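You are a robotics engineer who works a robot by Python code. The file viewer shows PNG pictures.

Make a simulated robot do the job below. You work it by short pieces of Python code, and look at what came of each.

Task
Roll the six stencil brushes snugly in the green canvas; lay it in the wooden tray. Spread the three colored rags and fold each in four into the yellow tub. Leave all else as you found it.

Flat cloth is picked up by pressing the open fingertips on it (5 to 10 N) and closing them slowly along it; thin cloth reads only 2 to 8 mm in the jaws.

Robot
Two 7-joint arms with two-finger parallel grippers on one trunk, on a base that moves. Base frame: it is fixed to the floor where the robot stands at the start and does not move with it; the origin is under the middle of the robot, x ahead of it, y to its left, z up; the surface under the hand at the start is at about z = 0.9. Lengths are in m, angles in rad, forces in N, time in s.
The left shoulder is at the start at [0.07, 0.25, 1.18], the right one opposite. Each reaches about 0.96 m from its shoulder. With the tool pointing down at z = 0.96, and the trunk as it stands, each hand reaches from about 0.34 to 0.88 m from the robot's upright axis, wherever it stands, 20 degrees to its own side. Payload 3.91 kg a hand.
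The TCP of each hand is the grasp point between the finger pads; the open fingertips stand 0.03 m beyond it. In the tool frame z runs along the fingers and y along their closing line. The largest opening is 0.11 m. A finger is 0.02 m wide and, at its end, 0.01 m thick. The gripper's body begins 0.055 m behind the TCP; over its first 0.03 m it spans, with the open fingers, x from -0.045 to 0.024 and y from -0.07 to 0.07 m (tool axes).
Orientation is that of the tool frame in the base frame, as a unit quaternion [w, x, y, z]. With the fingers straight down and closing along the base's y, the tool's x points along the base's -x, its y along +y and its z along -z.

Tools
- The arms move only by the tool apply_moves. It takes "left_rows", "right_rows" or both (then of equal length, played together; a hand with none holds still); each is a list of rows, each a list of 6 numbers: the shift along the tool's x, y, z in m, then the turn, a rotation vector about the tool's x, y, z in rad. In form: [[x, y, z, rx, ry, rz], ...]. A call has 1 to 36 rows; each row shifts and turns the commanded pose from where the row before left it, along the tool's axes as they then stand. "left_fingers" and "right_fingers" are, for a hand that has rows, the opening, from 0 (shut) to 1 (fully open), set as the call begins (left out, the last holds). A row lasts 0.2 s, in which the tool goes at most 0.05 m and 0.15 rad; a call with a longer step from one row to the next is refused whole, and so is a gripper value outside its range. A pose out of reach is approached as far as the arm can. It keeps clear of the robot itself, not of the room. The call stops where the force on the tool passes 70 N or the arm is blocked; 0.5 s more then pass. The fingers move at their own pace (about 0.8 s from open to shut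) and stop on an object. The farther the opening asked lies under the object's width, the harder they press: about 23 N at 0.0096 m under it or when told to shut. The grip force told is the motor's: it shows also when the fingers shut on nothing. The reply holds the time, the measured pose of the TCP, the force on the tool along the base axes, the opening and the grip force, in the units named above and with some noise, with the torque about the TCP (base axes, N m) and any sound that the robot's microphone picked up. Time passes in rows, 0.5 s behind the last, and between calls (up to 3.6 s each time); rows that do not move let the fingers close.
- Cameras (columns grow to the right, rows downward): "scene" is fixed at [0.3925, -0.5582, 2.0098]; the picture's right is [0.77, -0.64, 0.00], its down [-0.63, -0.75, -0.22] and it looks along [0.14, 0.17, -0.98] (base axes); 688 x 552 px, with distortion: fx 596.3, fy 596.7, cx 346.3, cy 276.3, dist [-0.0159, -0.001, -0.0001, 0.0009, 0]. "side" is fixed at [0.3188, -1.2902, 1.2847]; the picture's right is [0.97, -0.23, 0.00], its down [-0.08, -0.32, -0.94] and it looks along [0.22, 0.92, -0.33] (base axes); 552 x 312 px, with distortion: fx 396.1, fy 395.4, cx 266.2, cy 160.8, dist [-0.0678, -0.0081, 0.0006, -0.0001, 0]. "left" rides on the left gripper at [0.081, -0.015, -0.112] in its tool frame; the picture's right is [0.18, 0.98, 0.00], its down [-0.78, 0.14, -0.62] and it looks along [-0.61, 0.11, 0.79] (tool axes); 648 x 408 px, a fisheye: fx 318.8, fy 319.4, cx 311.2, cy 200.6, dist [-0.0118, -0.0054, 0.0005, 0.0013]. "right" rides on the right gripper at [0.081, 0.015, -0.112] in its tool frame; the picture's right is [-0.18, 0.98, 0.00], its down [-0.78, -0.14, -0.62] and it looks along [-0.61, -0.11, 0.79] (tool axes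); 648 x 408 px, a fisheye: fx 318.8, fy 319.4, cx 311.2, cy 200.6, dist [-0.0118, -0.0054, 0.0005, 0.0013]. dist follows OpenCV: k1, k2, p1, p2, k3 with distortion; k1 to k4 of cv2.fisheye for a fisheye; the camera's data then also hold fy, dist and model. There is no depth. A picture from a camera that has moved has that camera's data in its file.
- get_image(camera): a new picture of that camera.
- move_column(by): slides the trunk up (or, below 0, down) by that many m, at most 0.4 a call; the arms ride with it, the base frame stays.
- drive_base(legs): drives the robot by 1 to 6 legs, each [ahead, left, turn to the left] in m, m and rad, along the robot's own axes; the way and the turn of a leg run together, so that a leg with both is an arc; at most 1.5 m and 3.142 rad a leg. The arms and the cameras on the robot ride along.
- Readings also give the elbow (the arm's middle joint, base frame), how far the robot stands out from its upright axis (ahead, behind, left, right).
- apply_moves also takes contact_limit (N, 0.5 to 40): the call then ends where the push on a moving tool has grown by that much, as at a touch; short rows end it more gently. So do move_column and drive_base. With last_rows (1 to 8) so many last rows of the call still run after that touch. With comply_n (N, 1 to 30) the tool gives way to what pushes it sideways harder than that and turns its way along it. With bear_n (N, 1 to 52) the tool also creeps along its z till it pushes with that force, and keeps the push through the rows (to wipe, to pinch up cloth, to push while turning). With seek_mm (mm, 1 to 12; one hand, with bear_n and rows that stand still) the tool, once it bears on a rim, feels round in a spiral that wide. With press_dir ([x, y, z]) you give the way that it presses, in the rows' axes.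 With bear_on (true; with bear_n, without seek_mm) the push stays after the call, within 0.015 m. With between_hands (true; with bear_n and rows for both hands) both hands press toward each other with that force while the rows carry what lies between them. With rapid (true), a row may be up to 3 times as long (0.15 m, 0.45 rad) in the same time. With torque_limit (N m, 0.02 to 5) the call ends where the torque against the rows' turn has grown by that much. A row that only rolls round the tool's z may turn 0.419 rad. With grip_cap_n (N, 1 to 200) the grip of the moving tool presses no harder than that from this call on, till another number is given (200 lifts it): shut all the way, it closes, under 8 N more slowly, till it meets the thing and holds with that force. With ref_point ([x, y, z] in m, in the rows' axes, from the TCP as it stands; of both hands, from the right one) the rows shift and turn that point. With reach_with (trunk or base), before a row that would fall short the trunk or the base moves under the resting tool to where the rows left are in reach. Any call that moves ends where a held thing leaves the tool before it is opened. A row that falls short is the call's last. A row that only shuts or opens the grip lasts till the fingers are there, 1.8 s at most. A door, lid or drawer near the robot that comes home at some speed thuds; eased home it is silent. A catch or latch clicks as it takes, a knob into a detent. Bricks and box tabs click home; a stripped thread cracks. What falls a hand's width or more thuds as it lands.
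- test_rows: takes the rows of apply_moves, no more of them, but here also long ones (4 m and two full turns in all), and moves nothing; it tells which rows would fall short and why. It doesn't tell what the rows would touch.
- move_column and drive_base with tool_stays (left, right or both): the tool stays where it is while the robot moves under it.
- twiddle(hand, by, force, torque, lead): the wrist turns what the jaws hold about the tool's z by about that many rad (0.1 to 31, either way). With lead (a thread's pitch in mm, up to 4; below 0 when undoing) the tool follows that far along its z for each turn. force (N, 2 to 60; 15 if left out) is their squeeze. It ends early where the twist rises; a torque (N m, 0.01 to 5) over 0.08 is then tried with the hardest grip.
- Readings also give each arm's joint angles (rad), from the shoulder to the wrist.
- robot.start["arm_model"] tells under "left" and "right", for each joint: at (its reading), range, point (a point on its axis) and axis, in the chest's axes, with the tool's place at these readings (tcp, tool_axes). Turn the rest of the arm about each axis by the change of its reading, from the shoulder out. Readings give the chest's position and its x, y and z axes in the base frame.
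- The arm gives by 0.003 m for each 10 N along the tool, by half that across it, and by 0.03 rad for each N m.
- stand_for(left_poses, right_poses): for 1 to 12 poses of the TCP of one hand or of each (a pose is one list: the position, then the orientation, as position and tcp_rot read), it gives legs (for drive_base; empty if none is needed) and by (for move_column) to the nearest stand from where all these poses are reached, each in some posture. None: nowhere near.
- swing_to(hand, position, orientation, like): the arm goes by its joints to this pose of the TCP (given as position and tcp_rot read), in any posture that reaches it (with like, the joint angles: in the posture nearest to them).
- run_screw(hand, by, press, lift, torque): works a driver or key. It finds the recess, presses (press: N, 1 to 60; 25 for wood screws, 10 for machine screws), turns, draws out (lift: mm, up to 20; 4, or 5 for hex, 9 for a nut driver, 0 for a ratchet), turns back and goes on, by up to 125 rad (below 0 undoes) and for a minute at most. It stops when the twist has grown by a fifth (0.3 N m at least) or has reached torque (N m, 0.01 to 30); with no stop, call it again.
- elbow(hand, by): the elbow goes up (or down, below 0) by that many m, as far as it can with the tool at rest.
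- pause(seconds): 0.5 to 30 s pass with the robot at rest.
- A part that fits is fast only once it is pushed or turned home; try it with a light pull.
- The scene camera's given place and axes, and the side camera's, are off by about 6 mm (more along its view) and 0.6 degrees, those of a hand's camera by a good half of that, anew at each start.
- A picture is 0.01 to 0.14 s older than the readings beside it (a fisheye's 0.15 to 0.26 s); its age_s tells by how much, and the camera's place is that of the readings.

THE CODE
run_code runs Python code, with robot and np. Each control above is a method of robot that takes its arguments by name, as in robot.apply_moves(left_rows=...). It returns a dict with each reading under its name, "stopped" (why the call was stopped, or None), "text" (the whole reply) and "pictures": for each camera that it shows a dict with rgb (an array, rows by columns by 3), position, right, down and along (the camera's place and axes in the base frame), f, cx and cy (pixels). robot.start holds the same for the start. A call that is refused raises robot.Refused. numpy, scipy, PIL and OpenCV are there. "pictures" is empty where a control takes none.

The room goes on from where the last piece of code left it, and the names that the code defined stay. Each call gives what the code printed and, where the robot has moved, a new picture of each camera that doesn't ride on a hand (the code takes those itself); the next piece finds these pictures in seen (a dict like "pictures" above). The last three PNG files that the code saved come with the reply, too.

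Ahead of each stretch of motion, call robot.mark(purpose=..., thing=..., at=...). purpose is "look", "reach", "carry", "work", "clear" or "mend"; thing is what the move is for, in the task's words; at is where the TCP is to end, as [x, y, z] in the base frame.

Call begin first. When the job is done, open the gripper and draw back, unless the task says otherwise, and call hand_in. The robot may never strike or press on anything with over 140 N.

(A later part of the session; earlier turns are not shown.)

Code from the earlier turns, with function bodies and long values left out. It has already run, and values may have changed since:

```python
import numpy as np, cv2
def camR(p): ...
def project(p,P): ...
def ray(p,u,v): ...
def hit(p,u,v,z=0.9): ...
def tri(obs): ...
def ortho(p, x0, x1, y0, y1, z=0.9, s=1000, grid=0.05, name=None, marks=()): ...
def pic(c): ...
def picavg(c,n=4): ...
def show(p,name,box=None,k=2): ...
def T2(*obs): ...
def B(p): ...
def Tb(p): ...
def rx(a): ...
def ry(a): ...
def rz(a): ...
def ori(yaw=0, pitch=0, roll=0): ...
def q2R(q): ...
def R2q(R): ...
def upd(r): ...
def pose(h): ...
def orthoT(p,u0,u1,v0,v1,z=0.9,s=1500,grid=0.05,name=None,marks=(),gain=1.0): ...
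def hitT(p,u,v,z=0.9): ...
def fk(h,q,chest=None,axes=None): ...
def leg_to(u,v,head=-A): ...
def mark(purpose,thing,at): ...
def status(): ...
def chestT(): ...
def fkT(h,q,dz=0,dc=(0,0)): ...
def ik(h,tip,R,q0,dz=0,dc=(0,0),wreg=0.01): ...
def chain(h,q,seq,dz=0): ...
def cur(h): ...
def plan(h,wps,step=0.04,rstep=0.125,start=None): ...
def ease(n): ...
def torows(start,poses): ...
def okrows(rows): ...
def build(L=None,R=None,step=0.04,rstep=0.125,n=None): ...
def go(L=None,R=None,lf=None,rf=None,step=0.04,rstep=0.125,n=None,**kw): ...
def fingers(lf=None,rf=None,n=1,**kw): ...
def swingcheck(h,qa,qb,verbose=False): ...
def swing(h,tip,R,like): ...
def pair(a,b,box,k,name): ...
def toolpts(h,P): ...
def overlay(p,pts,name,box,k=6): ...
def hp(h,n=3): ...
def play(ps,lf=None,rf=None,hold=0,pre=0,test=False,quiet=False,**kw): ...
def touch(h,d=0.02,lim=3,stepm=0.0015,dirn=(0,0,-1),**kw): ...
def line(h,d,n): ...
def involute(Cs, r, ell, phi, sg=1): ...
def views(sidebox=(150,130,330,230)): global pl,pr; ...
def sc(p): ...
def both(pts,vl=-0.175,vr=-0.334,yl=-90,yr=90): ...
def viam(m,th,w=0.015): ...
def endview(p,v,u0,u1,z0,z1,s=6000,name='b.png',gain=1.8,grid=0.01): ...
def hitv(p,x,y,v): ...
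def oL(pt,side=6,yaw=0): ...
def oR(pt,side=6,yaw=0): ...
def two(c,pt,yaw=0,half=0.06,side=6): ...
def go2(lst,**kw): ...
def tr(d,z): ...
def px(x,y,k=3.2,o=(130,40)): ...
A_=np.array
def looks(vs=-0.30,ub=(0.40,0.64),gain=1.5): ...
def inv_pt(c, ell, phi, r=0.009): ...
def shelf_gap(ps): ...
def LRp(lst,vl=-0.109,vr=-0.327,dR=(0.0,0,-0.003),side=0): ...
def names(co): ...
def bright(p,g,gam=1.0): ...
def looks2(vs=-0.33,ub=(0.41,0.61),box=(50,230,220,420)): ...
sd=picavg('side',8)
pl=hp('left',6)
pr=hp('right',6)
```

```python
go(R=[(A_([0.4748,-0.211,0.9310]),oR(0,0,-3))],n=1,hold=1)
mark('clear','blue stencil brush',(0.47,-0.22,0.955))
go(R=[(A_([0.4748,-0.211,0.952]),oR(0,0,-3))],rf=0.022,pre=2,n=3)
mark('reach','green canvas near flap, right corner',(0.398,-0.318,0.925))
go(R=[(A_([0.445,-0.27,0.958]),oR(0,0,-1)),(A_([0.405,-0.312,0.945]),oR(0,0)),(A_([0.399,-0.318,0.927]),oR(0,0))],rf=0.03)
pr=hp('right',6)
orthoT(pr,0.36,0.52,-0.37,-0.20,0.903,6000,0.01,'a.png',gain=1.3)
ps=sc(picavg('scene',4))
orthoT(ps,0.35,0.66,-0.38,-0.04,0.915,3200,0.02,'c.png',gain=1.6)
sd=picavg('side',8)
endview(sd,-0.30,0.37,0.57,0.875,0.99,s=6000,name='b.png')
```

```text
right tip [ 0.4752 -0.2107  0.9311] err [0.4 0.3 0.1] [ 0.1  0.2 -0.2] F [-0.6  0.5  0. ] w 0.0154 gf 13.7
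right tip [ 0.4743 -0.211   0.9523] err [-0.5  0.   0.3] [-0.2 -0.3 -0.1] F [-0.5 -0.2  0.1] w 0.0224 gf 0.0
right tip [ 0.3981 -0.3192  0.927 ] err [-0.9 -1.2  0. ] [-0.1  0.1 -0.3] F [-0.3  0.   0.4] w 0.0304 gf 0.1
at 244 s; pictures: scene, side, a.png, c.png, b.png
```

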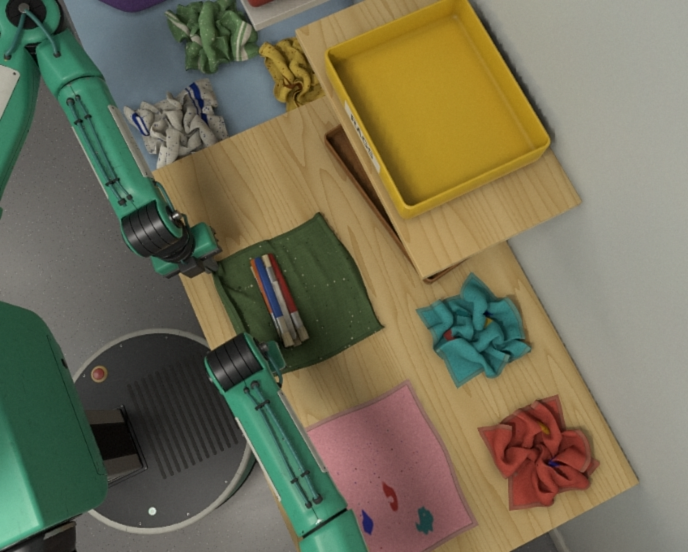

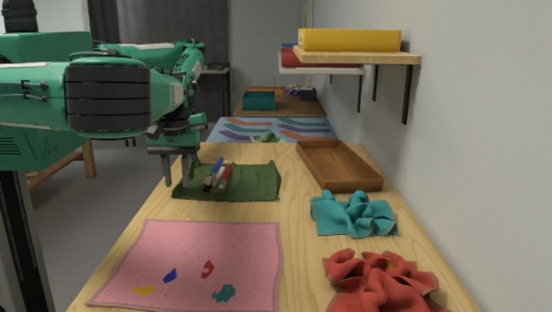

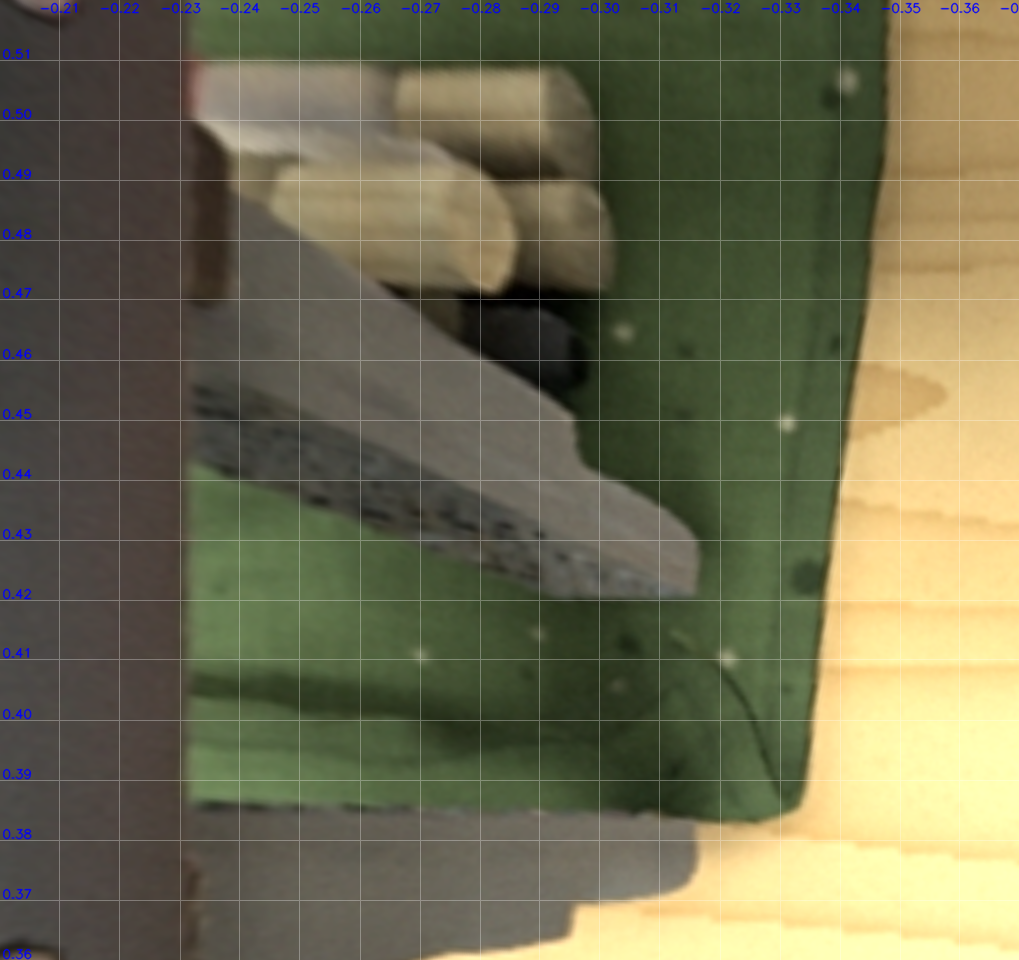

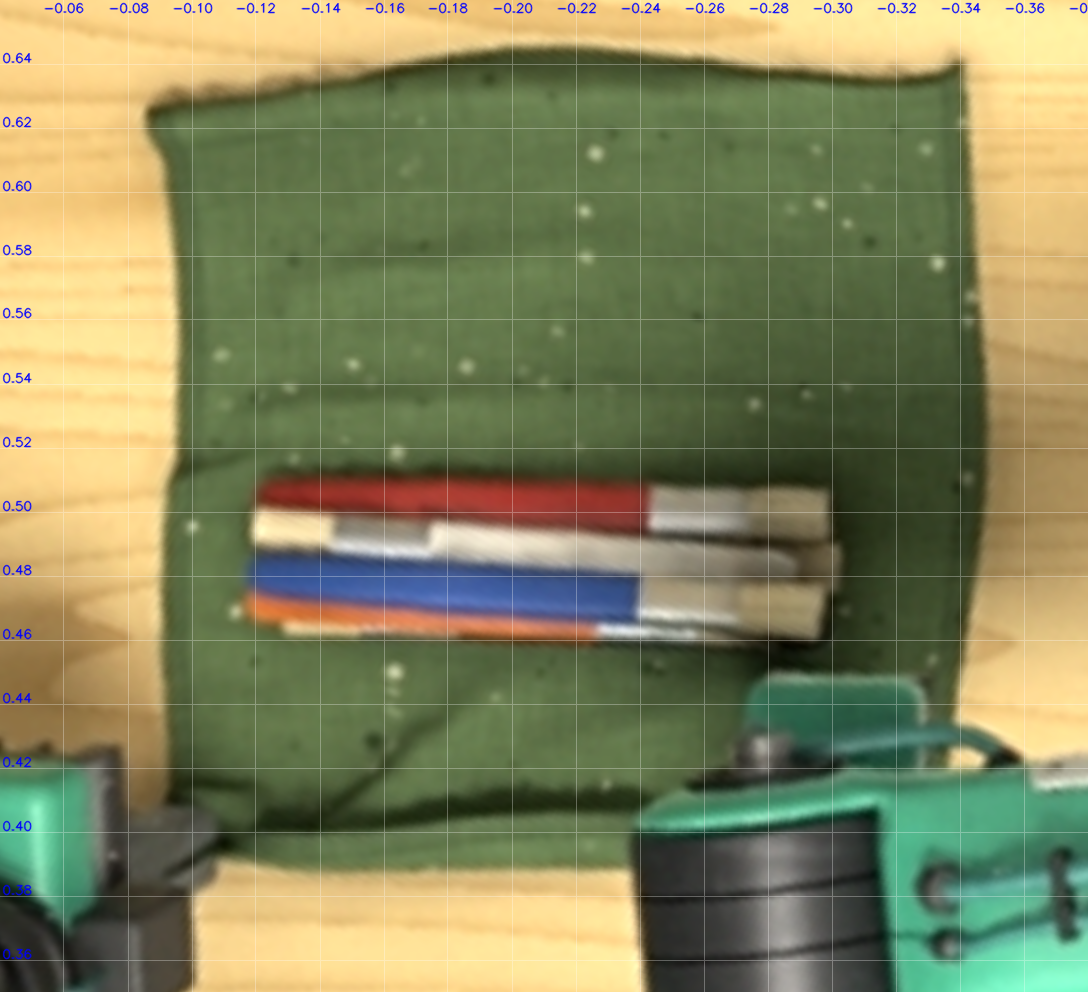

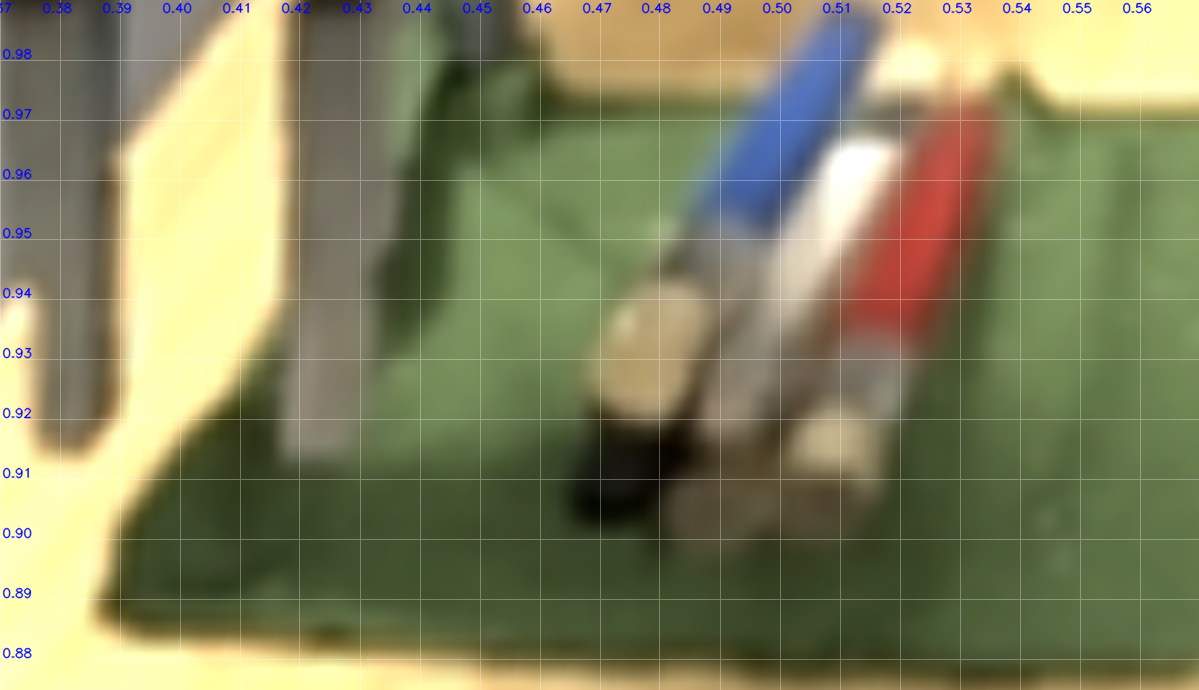

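```python
mark('reach','green canvas near flap, right corner',(0.367,-0.313,0.9035))
go(R=[(A_([0.398,-0.314,0.915]),oR(0,0)),(A_([0.398,-0.313,0.9040]),oR(0,0))],rf=0.05,step=0.006)
r=play({'right':line('right',[-0.030,0,0],10)},rf=0,grip_cap_n=12,hold=2)
pl,pr,sd,ps=looks2(vs=-0.32,ub=(0.34,0.54),box=(50,250,200,440))
```

```text
right tip [ 0.3988 -0.3124  0.904 ] err [0.8 0.6 0. ] [-0.1  0.1 -0. ] F [-0.6  0.   0.2] w 0.0504 gf 0.0
right tip [ 0.3686 -0.3125  0.9042] err [-0.2 -0.   0.2] [0.2 0.1 0.6] F [0.  0.6 1.3] w 0.003 gf 11.8
at 249 s; pictures: scene, side, a.png, b.png, c.png
```

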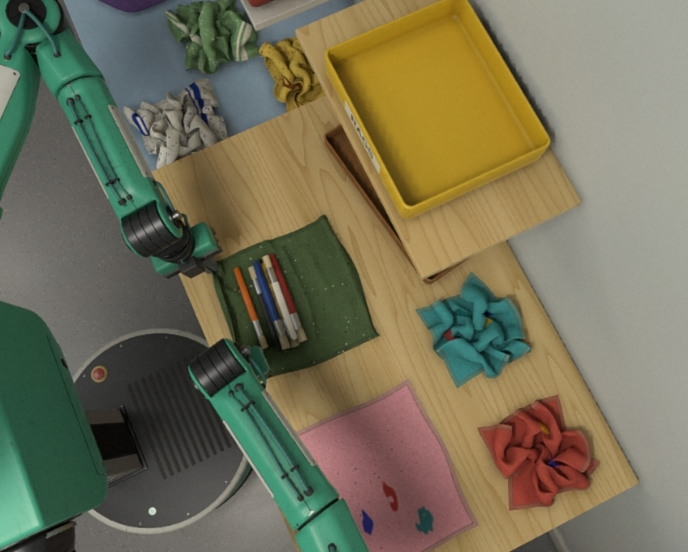

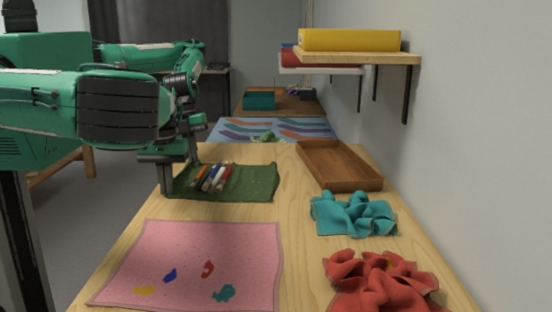

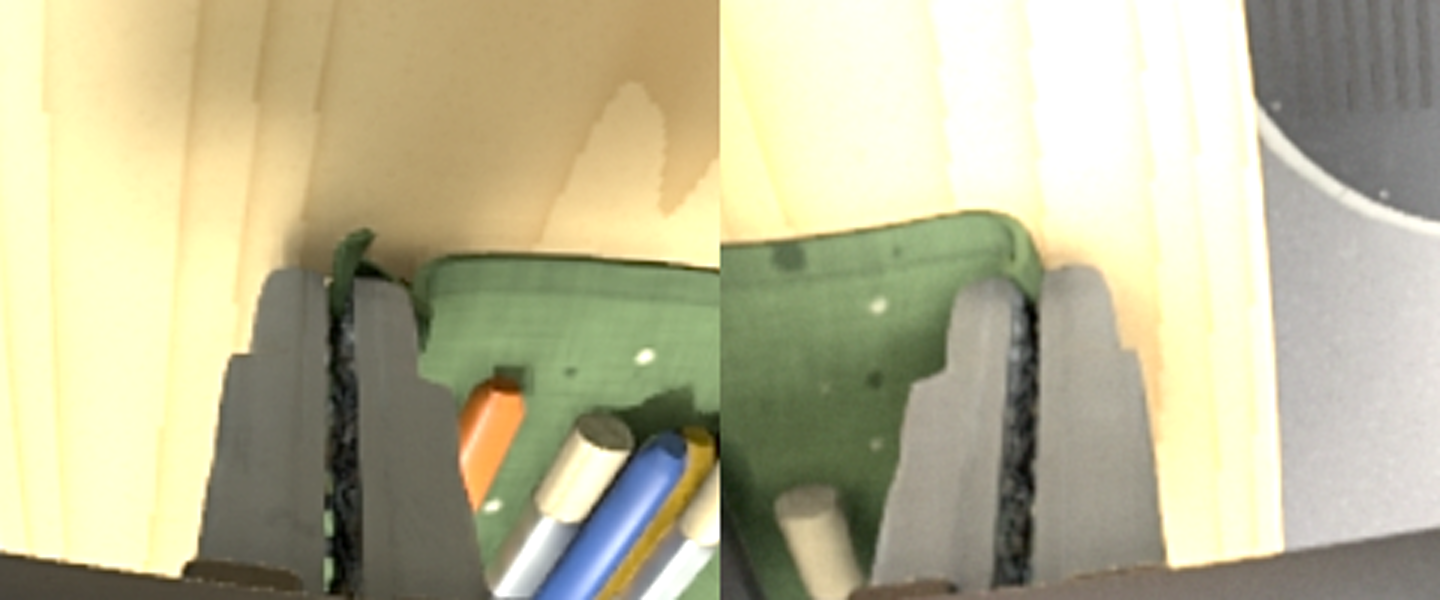

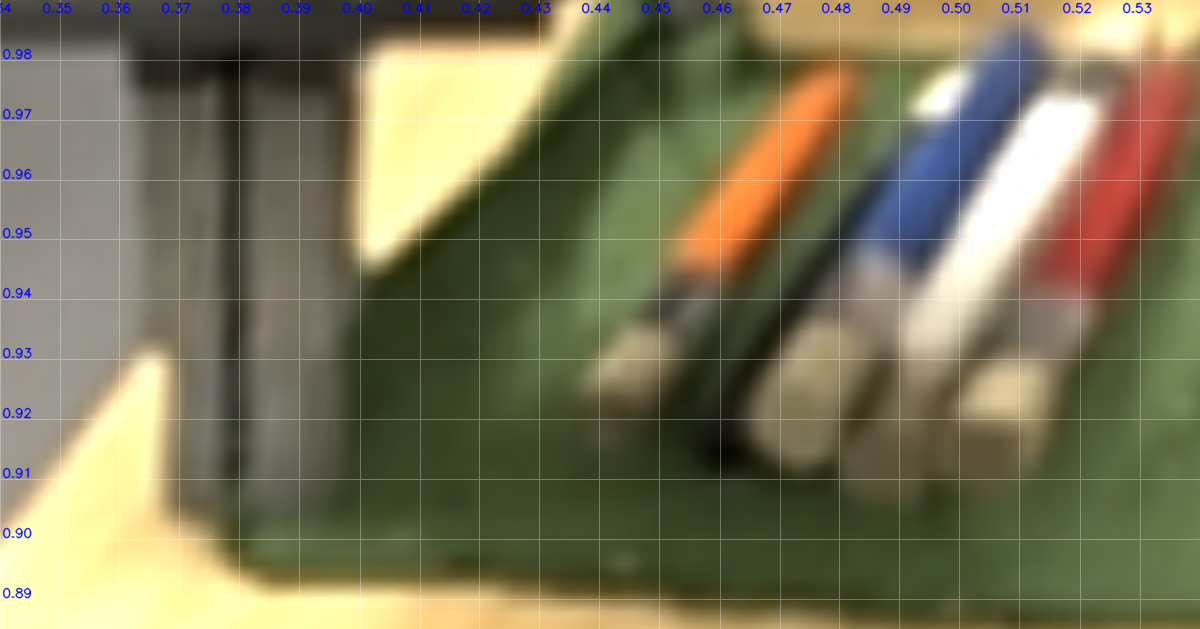

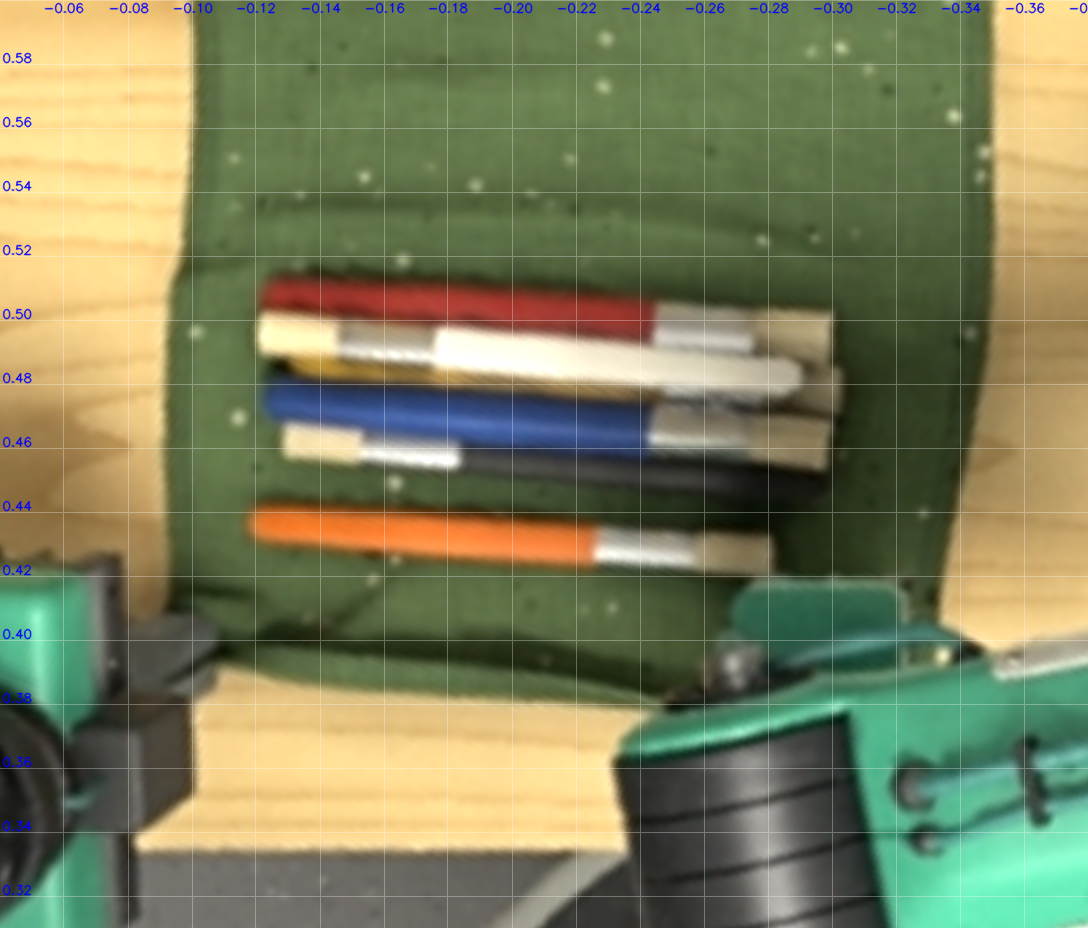

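```python
mark('work','green canvas near flap, lifting the rear brushes',(0.394,-0.313,0.965))
go(L=[(A_([0.391,-0.098,0.932]),oL(-12,6)),(A_([0.396,-0.098,0.950]),oL(-12,4)),(A_([0.406,-0.098,0.965]),oL(-12,3))],
   R=[(A_([0.373,-0.313,0.926]),oR(-6,1)),(A_([0.382,-0.314,0.948]),oR(-10,2)),(A_([0.394,-0.315,0.964]),oR(-12,3))],lf=0,rf=0,grip_cap_n=16,step=0.008)
pl,pr,sd,ps=looks2(vs=-0.295,ub=(0.38,0.58),box=(60,260,180,460))
```

```text
left tip [ 0.4067 -0.0978  0.9645] err [ 0.7  0.2 -0.5] [-0.1 -0.2  0.3] F [ 0.1 -0.5 -0.1] w 0.0027 gf 14.3
right tip [ 0.3941 -0.3154  0.9642] err [ 0.1 -0.4  0.2] [-0.   0.  -0.5] F [-0.1  0.5 -0.4] w 0.003 gf 14.0
at 251 s; pictures: scene, side, a.png, b.png, c.png
```

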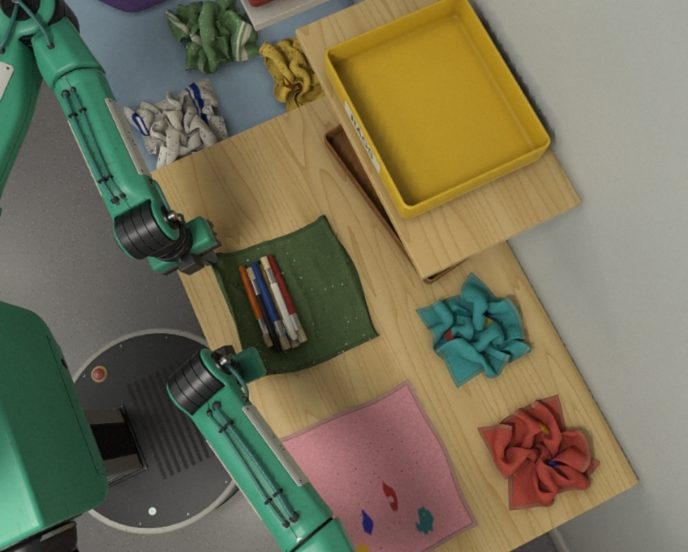

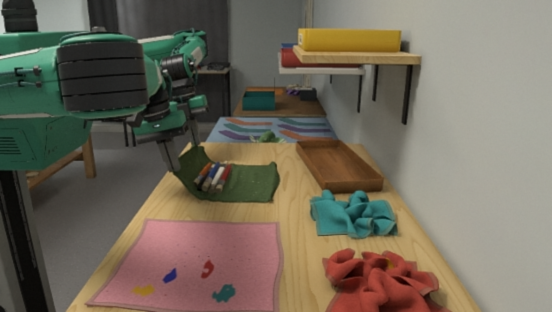

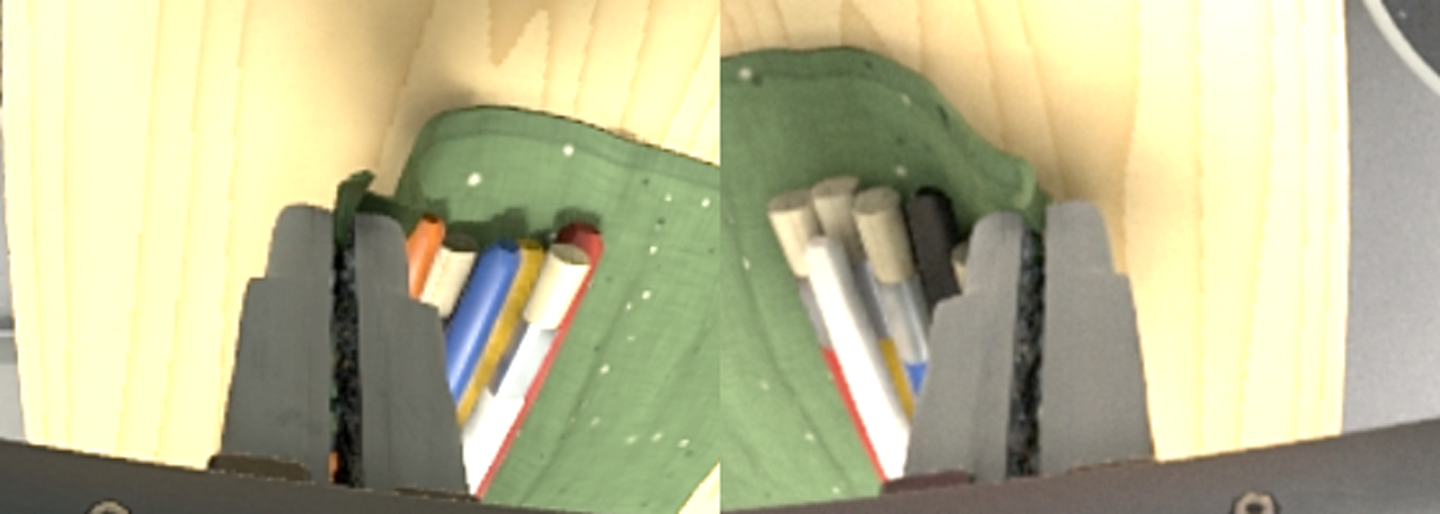

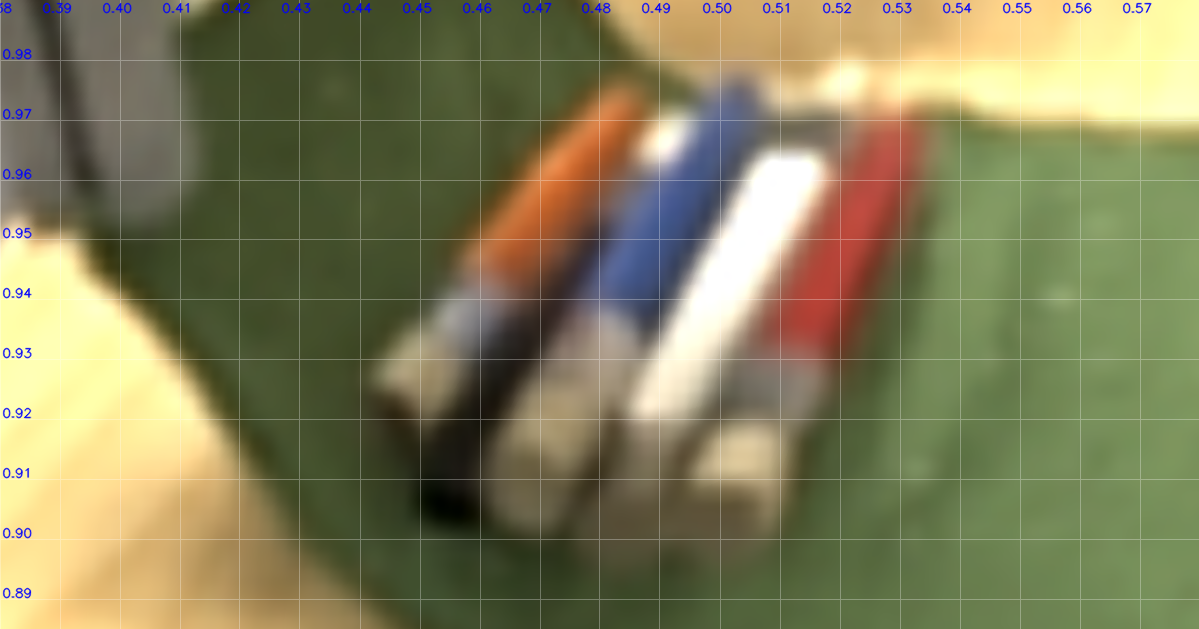

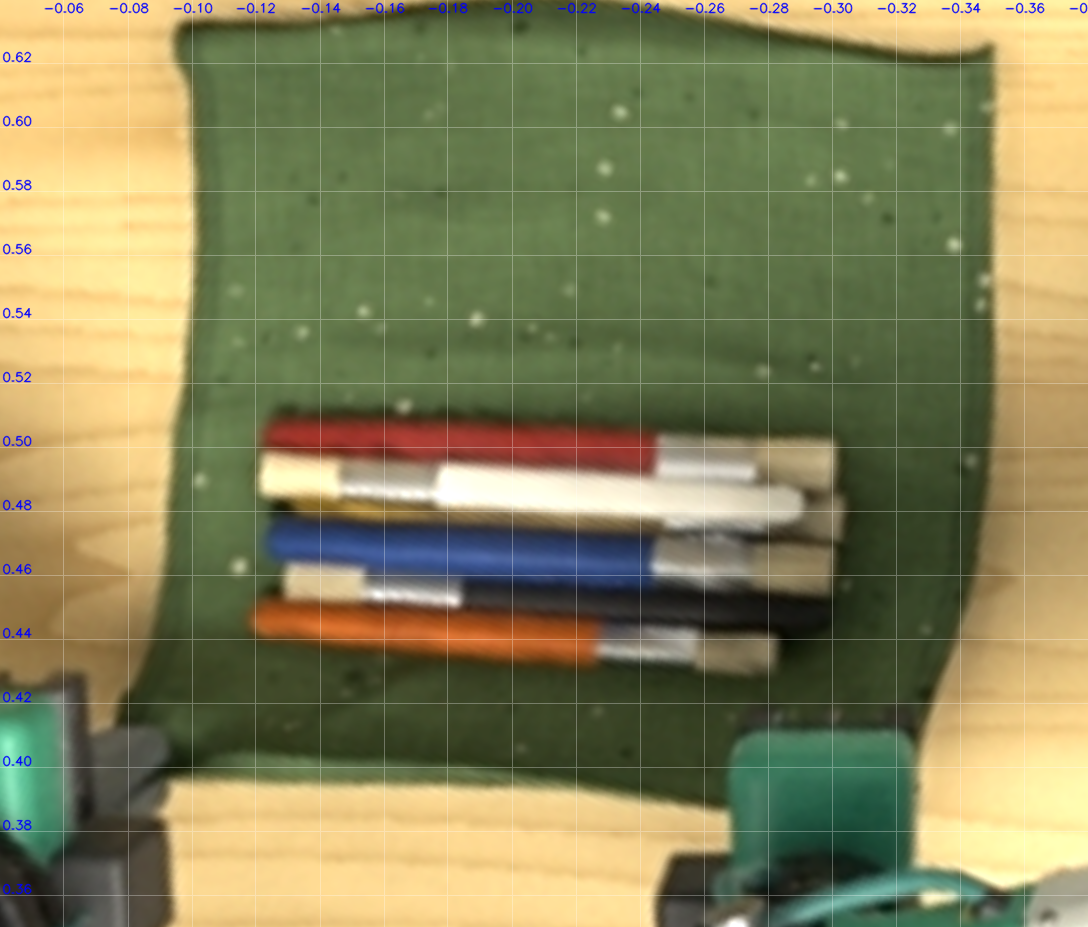

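```python
Lp=[];Rp=[]
for phi,pt,sl in [(-27,-10,0.002),(-13,-6,0.001),(0,-2,0.0)]:
    a=inv_pt((0.466,0.9125),0.077-sl,phi); b=inv_pt((0.458,0.9095),0.082-sl,phi)
    Lp.append((A_([a[0],-0.098,a[1]]),oL(pt,3))); Rp.append((A_([b[0],-0.315,b[1]]),oR(pt,3)))
    print(np.round(a,4),np.round(b,4))
mark('work','green canvas near flap, rolling the brushes together',Rp[-1][0])
go(L=Lp,R=Rp,step=0.008)
pl,pr,sd,ps=looks2(vs=-0.295,ub=(0.40,0.60),box=(60,260,180,460))
```

```text
[0.422 0.979] [0.4117 0.9805]
[0.4397 0.9865] [0.4306 0.9884]
[0.457  0.9895] [0.449  0.9915]
left tip [ 0.4564 -0.0979  0.9897] err [-0.6  0.1  0.2] [-0.3 -0.1  0.1] F [-0.  -0.6 -0.3] w 0.0027 gf 14.3
right tip [ 0.4486 -0.3148  0.9911] err [-0.4  0.2 -0.4] [-0.4 -0.2  0.4] F [-0.5  0.6 -0.1] w 0.003 gf 13.4
at 253 s; pictures: scene, side, a.png, b.png, c.png
```

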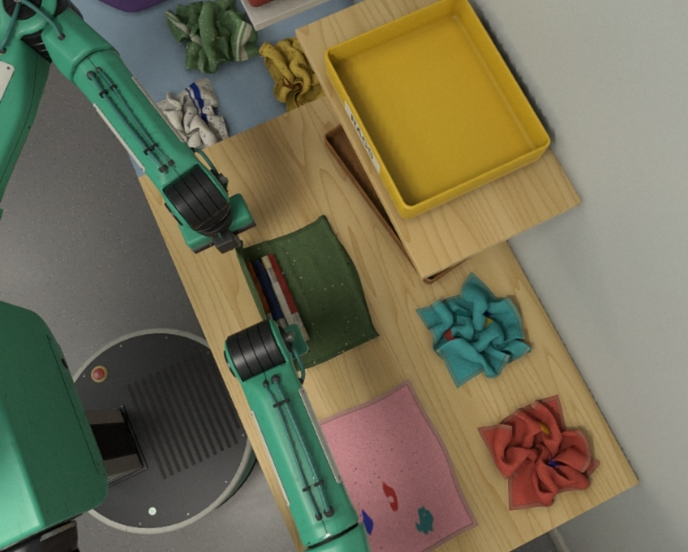

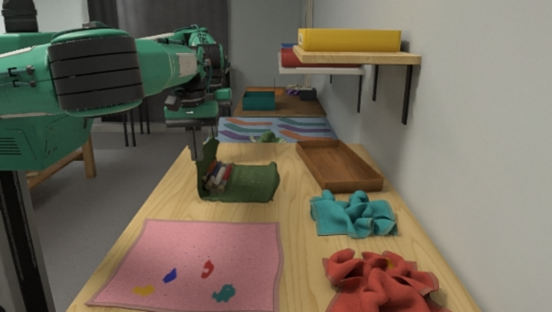

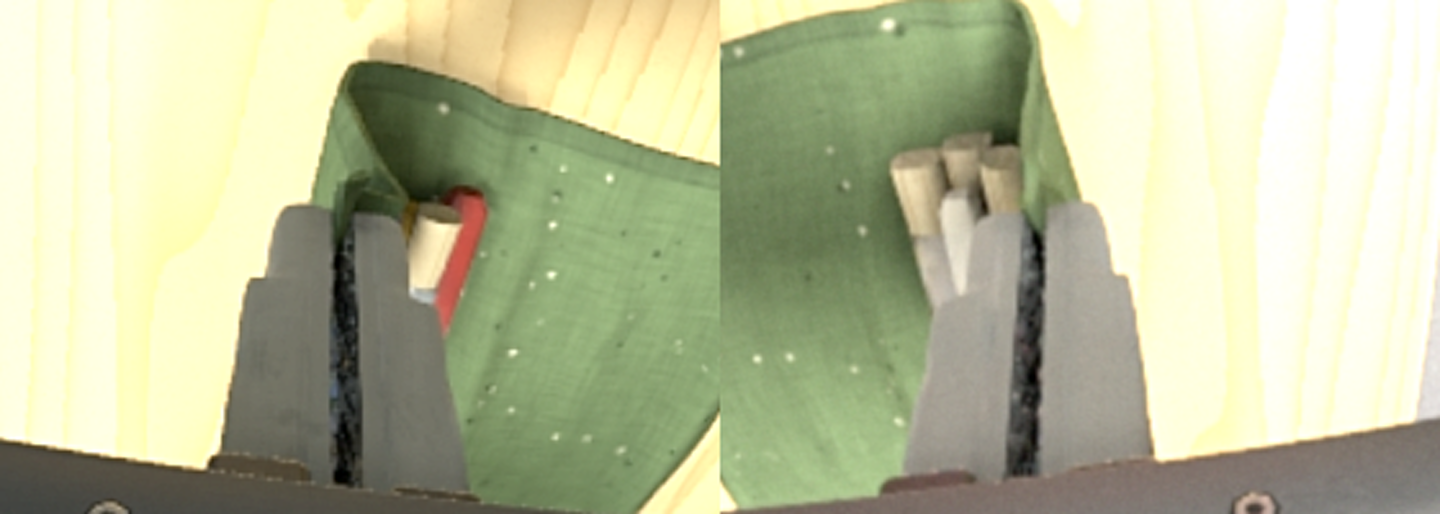

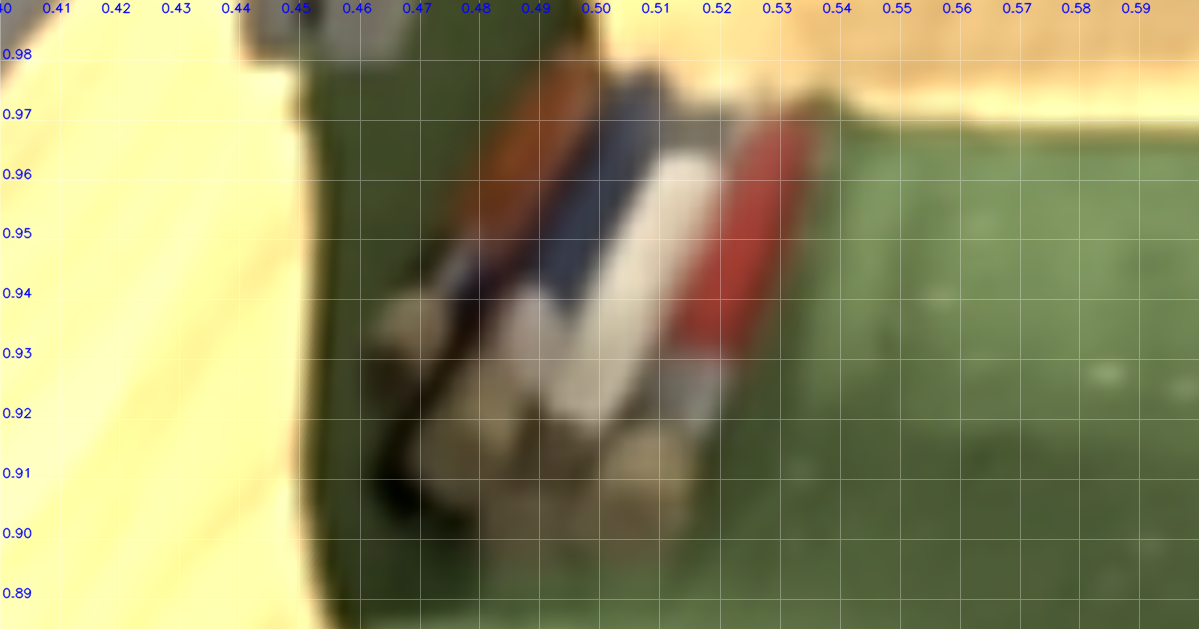

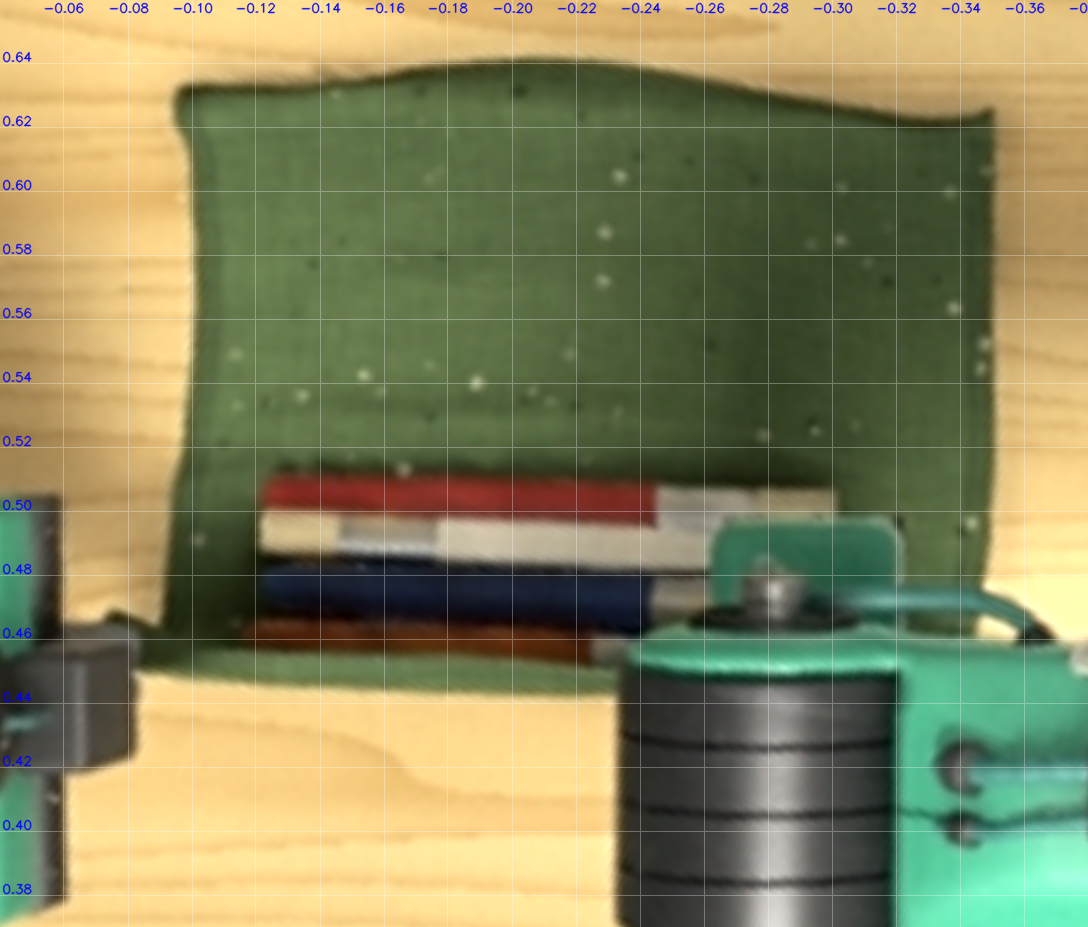

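```python
def LR2(lst,vl=-0.098,vr=-0.315,dR=(-0.005,0,0.001),side=3):
    return dict(L=[(A_([u,vl,z]),oL(pt,side)) for u,z,pt in lst],R=[(A_([u,vr,z])+dR,oR(pt,side)) for u,z,pt in lst])
WP=LR2([(0.464,0.992,1),(0.479,0.990,7),(0.500,0.979,16)])
mark('work','green canvas near flap, laid over the brushes',WP['R'][-1][0])
go(**WP,step=0.007)
pl,pr,sd,ps=looks2(vs=-0.295,ub=(0.40,0.60),box=(60,260,180,460))
```

```text
left tip [ 0.5003 -0.0981  0.9788] err [ 0.3 -0.1 -0.2] [ 0.3  0.1 -0.2] F [-0.2 -1.1  0.2] w 0.0027 gf 14.3
right tip [ 0.4947 -0.3153  0.98  ] err [-0.3 -0.3 -0. ] [ 0.1 -0.  -0. ] F [-0.7  1.4  0.5] w 0.003 gf 13.3
at 255 s; pictures: scene, side, a.png, b.png, c.png
```

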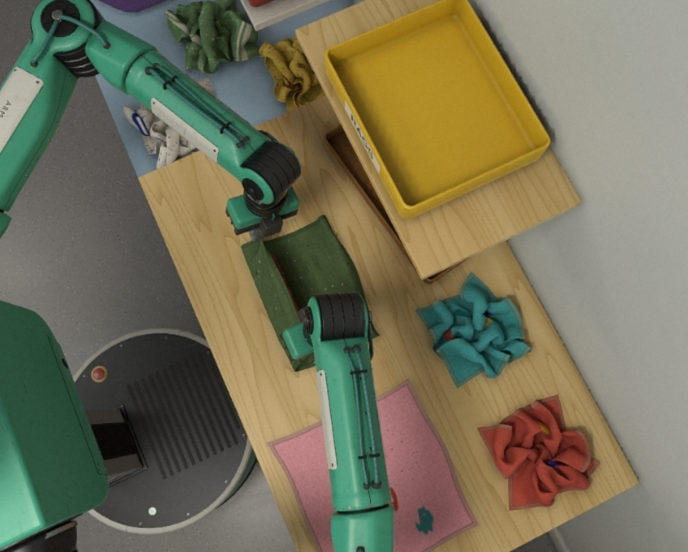

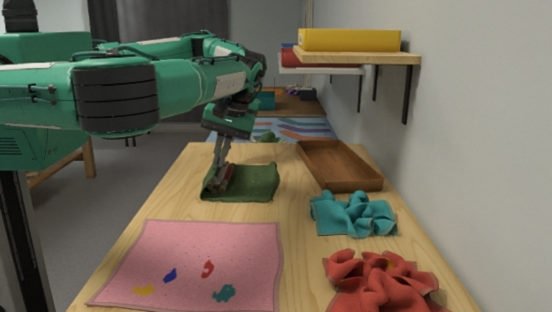

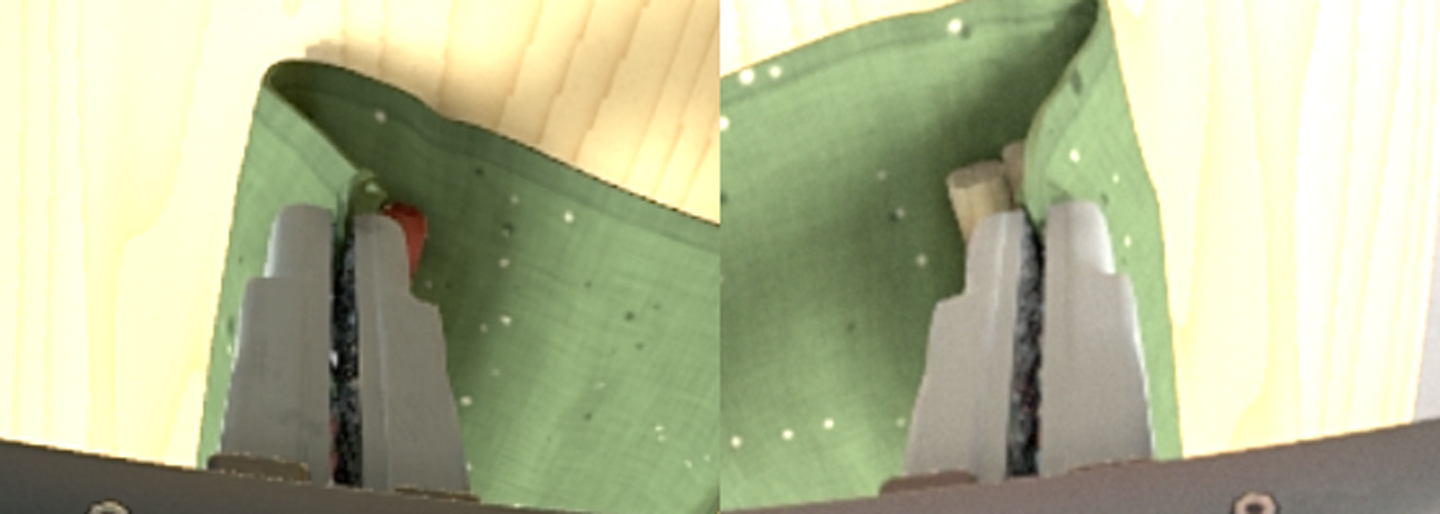

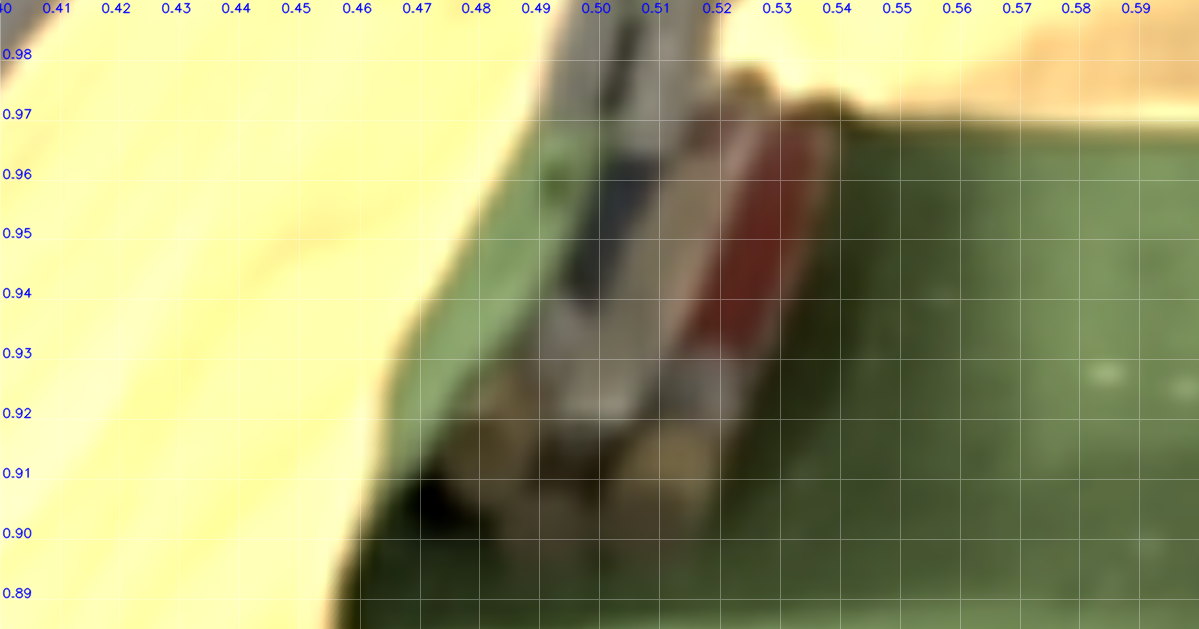

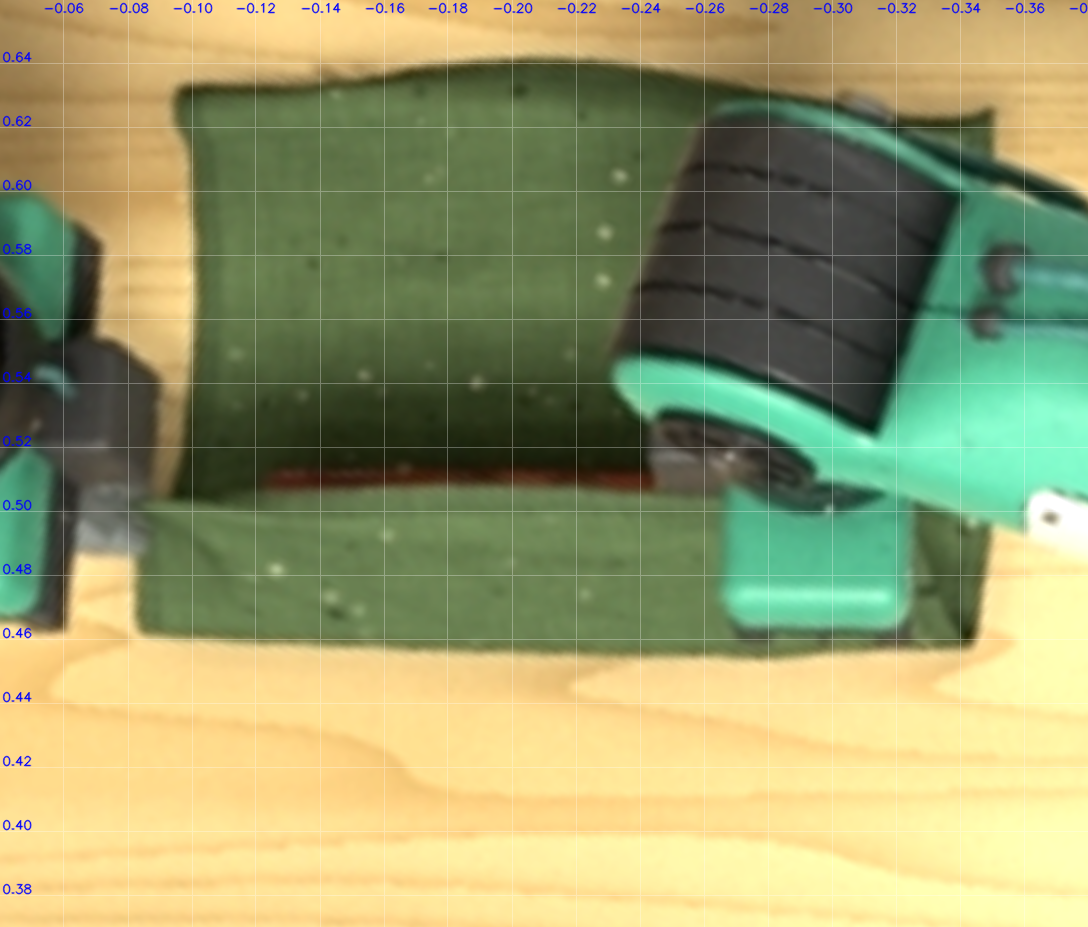

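```python
WP=LR2([(0.514,0.967,24),(0.522,0.953,32),(0.524,0.941,37)],dR=(-0.005,0,-0.001))
go(**WP,step=0.007)
pl,pr,sd,ps=looks2(vs=-0.295,ub=(0.40,0.60),box=(60,260,180,460))
```

```text
left tip [ 0.5245 -0.0982  0.9417] err [ 0.5 -0.2  0.7] [-0.1 -0.1  0. ] F [ 0.1 -1.   0.2] w 0.0027 gf 13.6
right tip [ 0.5194 -0.3144  0.94  ] err [ 0.4  0.6 -0. ] [ 0.  -0.  -0.1] F [-0.3  1.5  0.6] w 0.003 gf 13.6
at 258 s; pictures: scene, side, a.png, b.png, c.png
```

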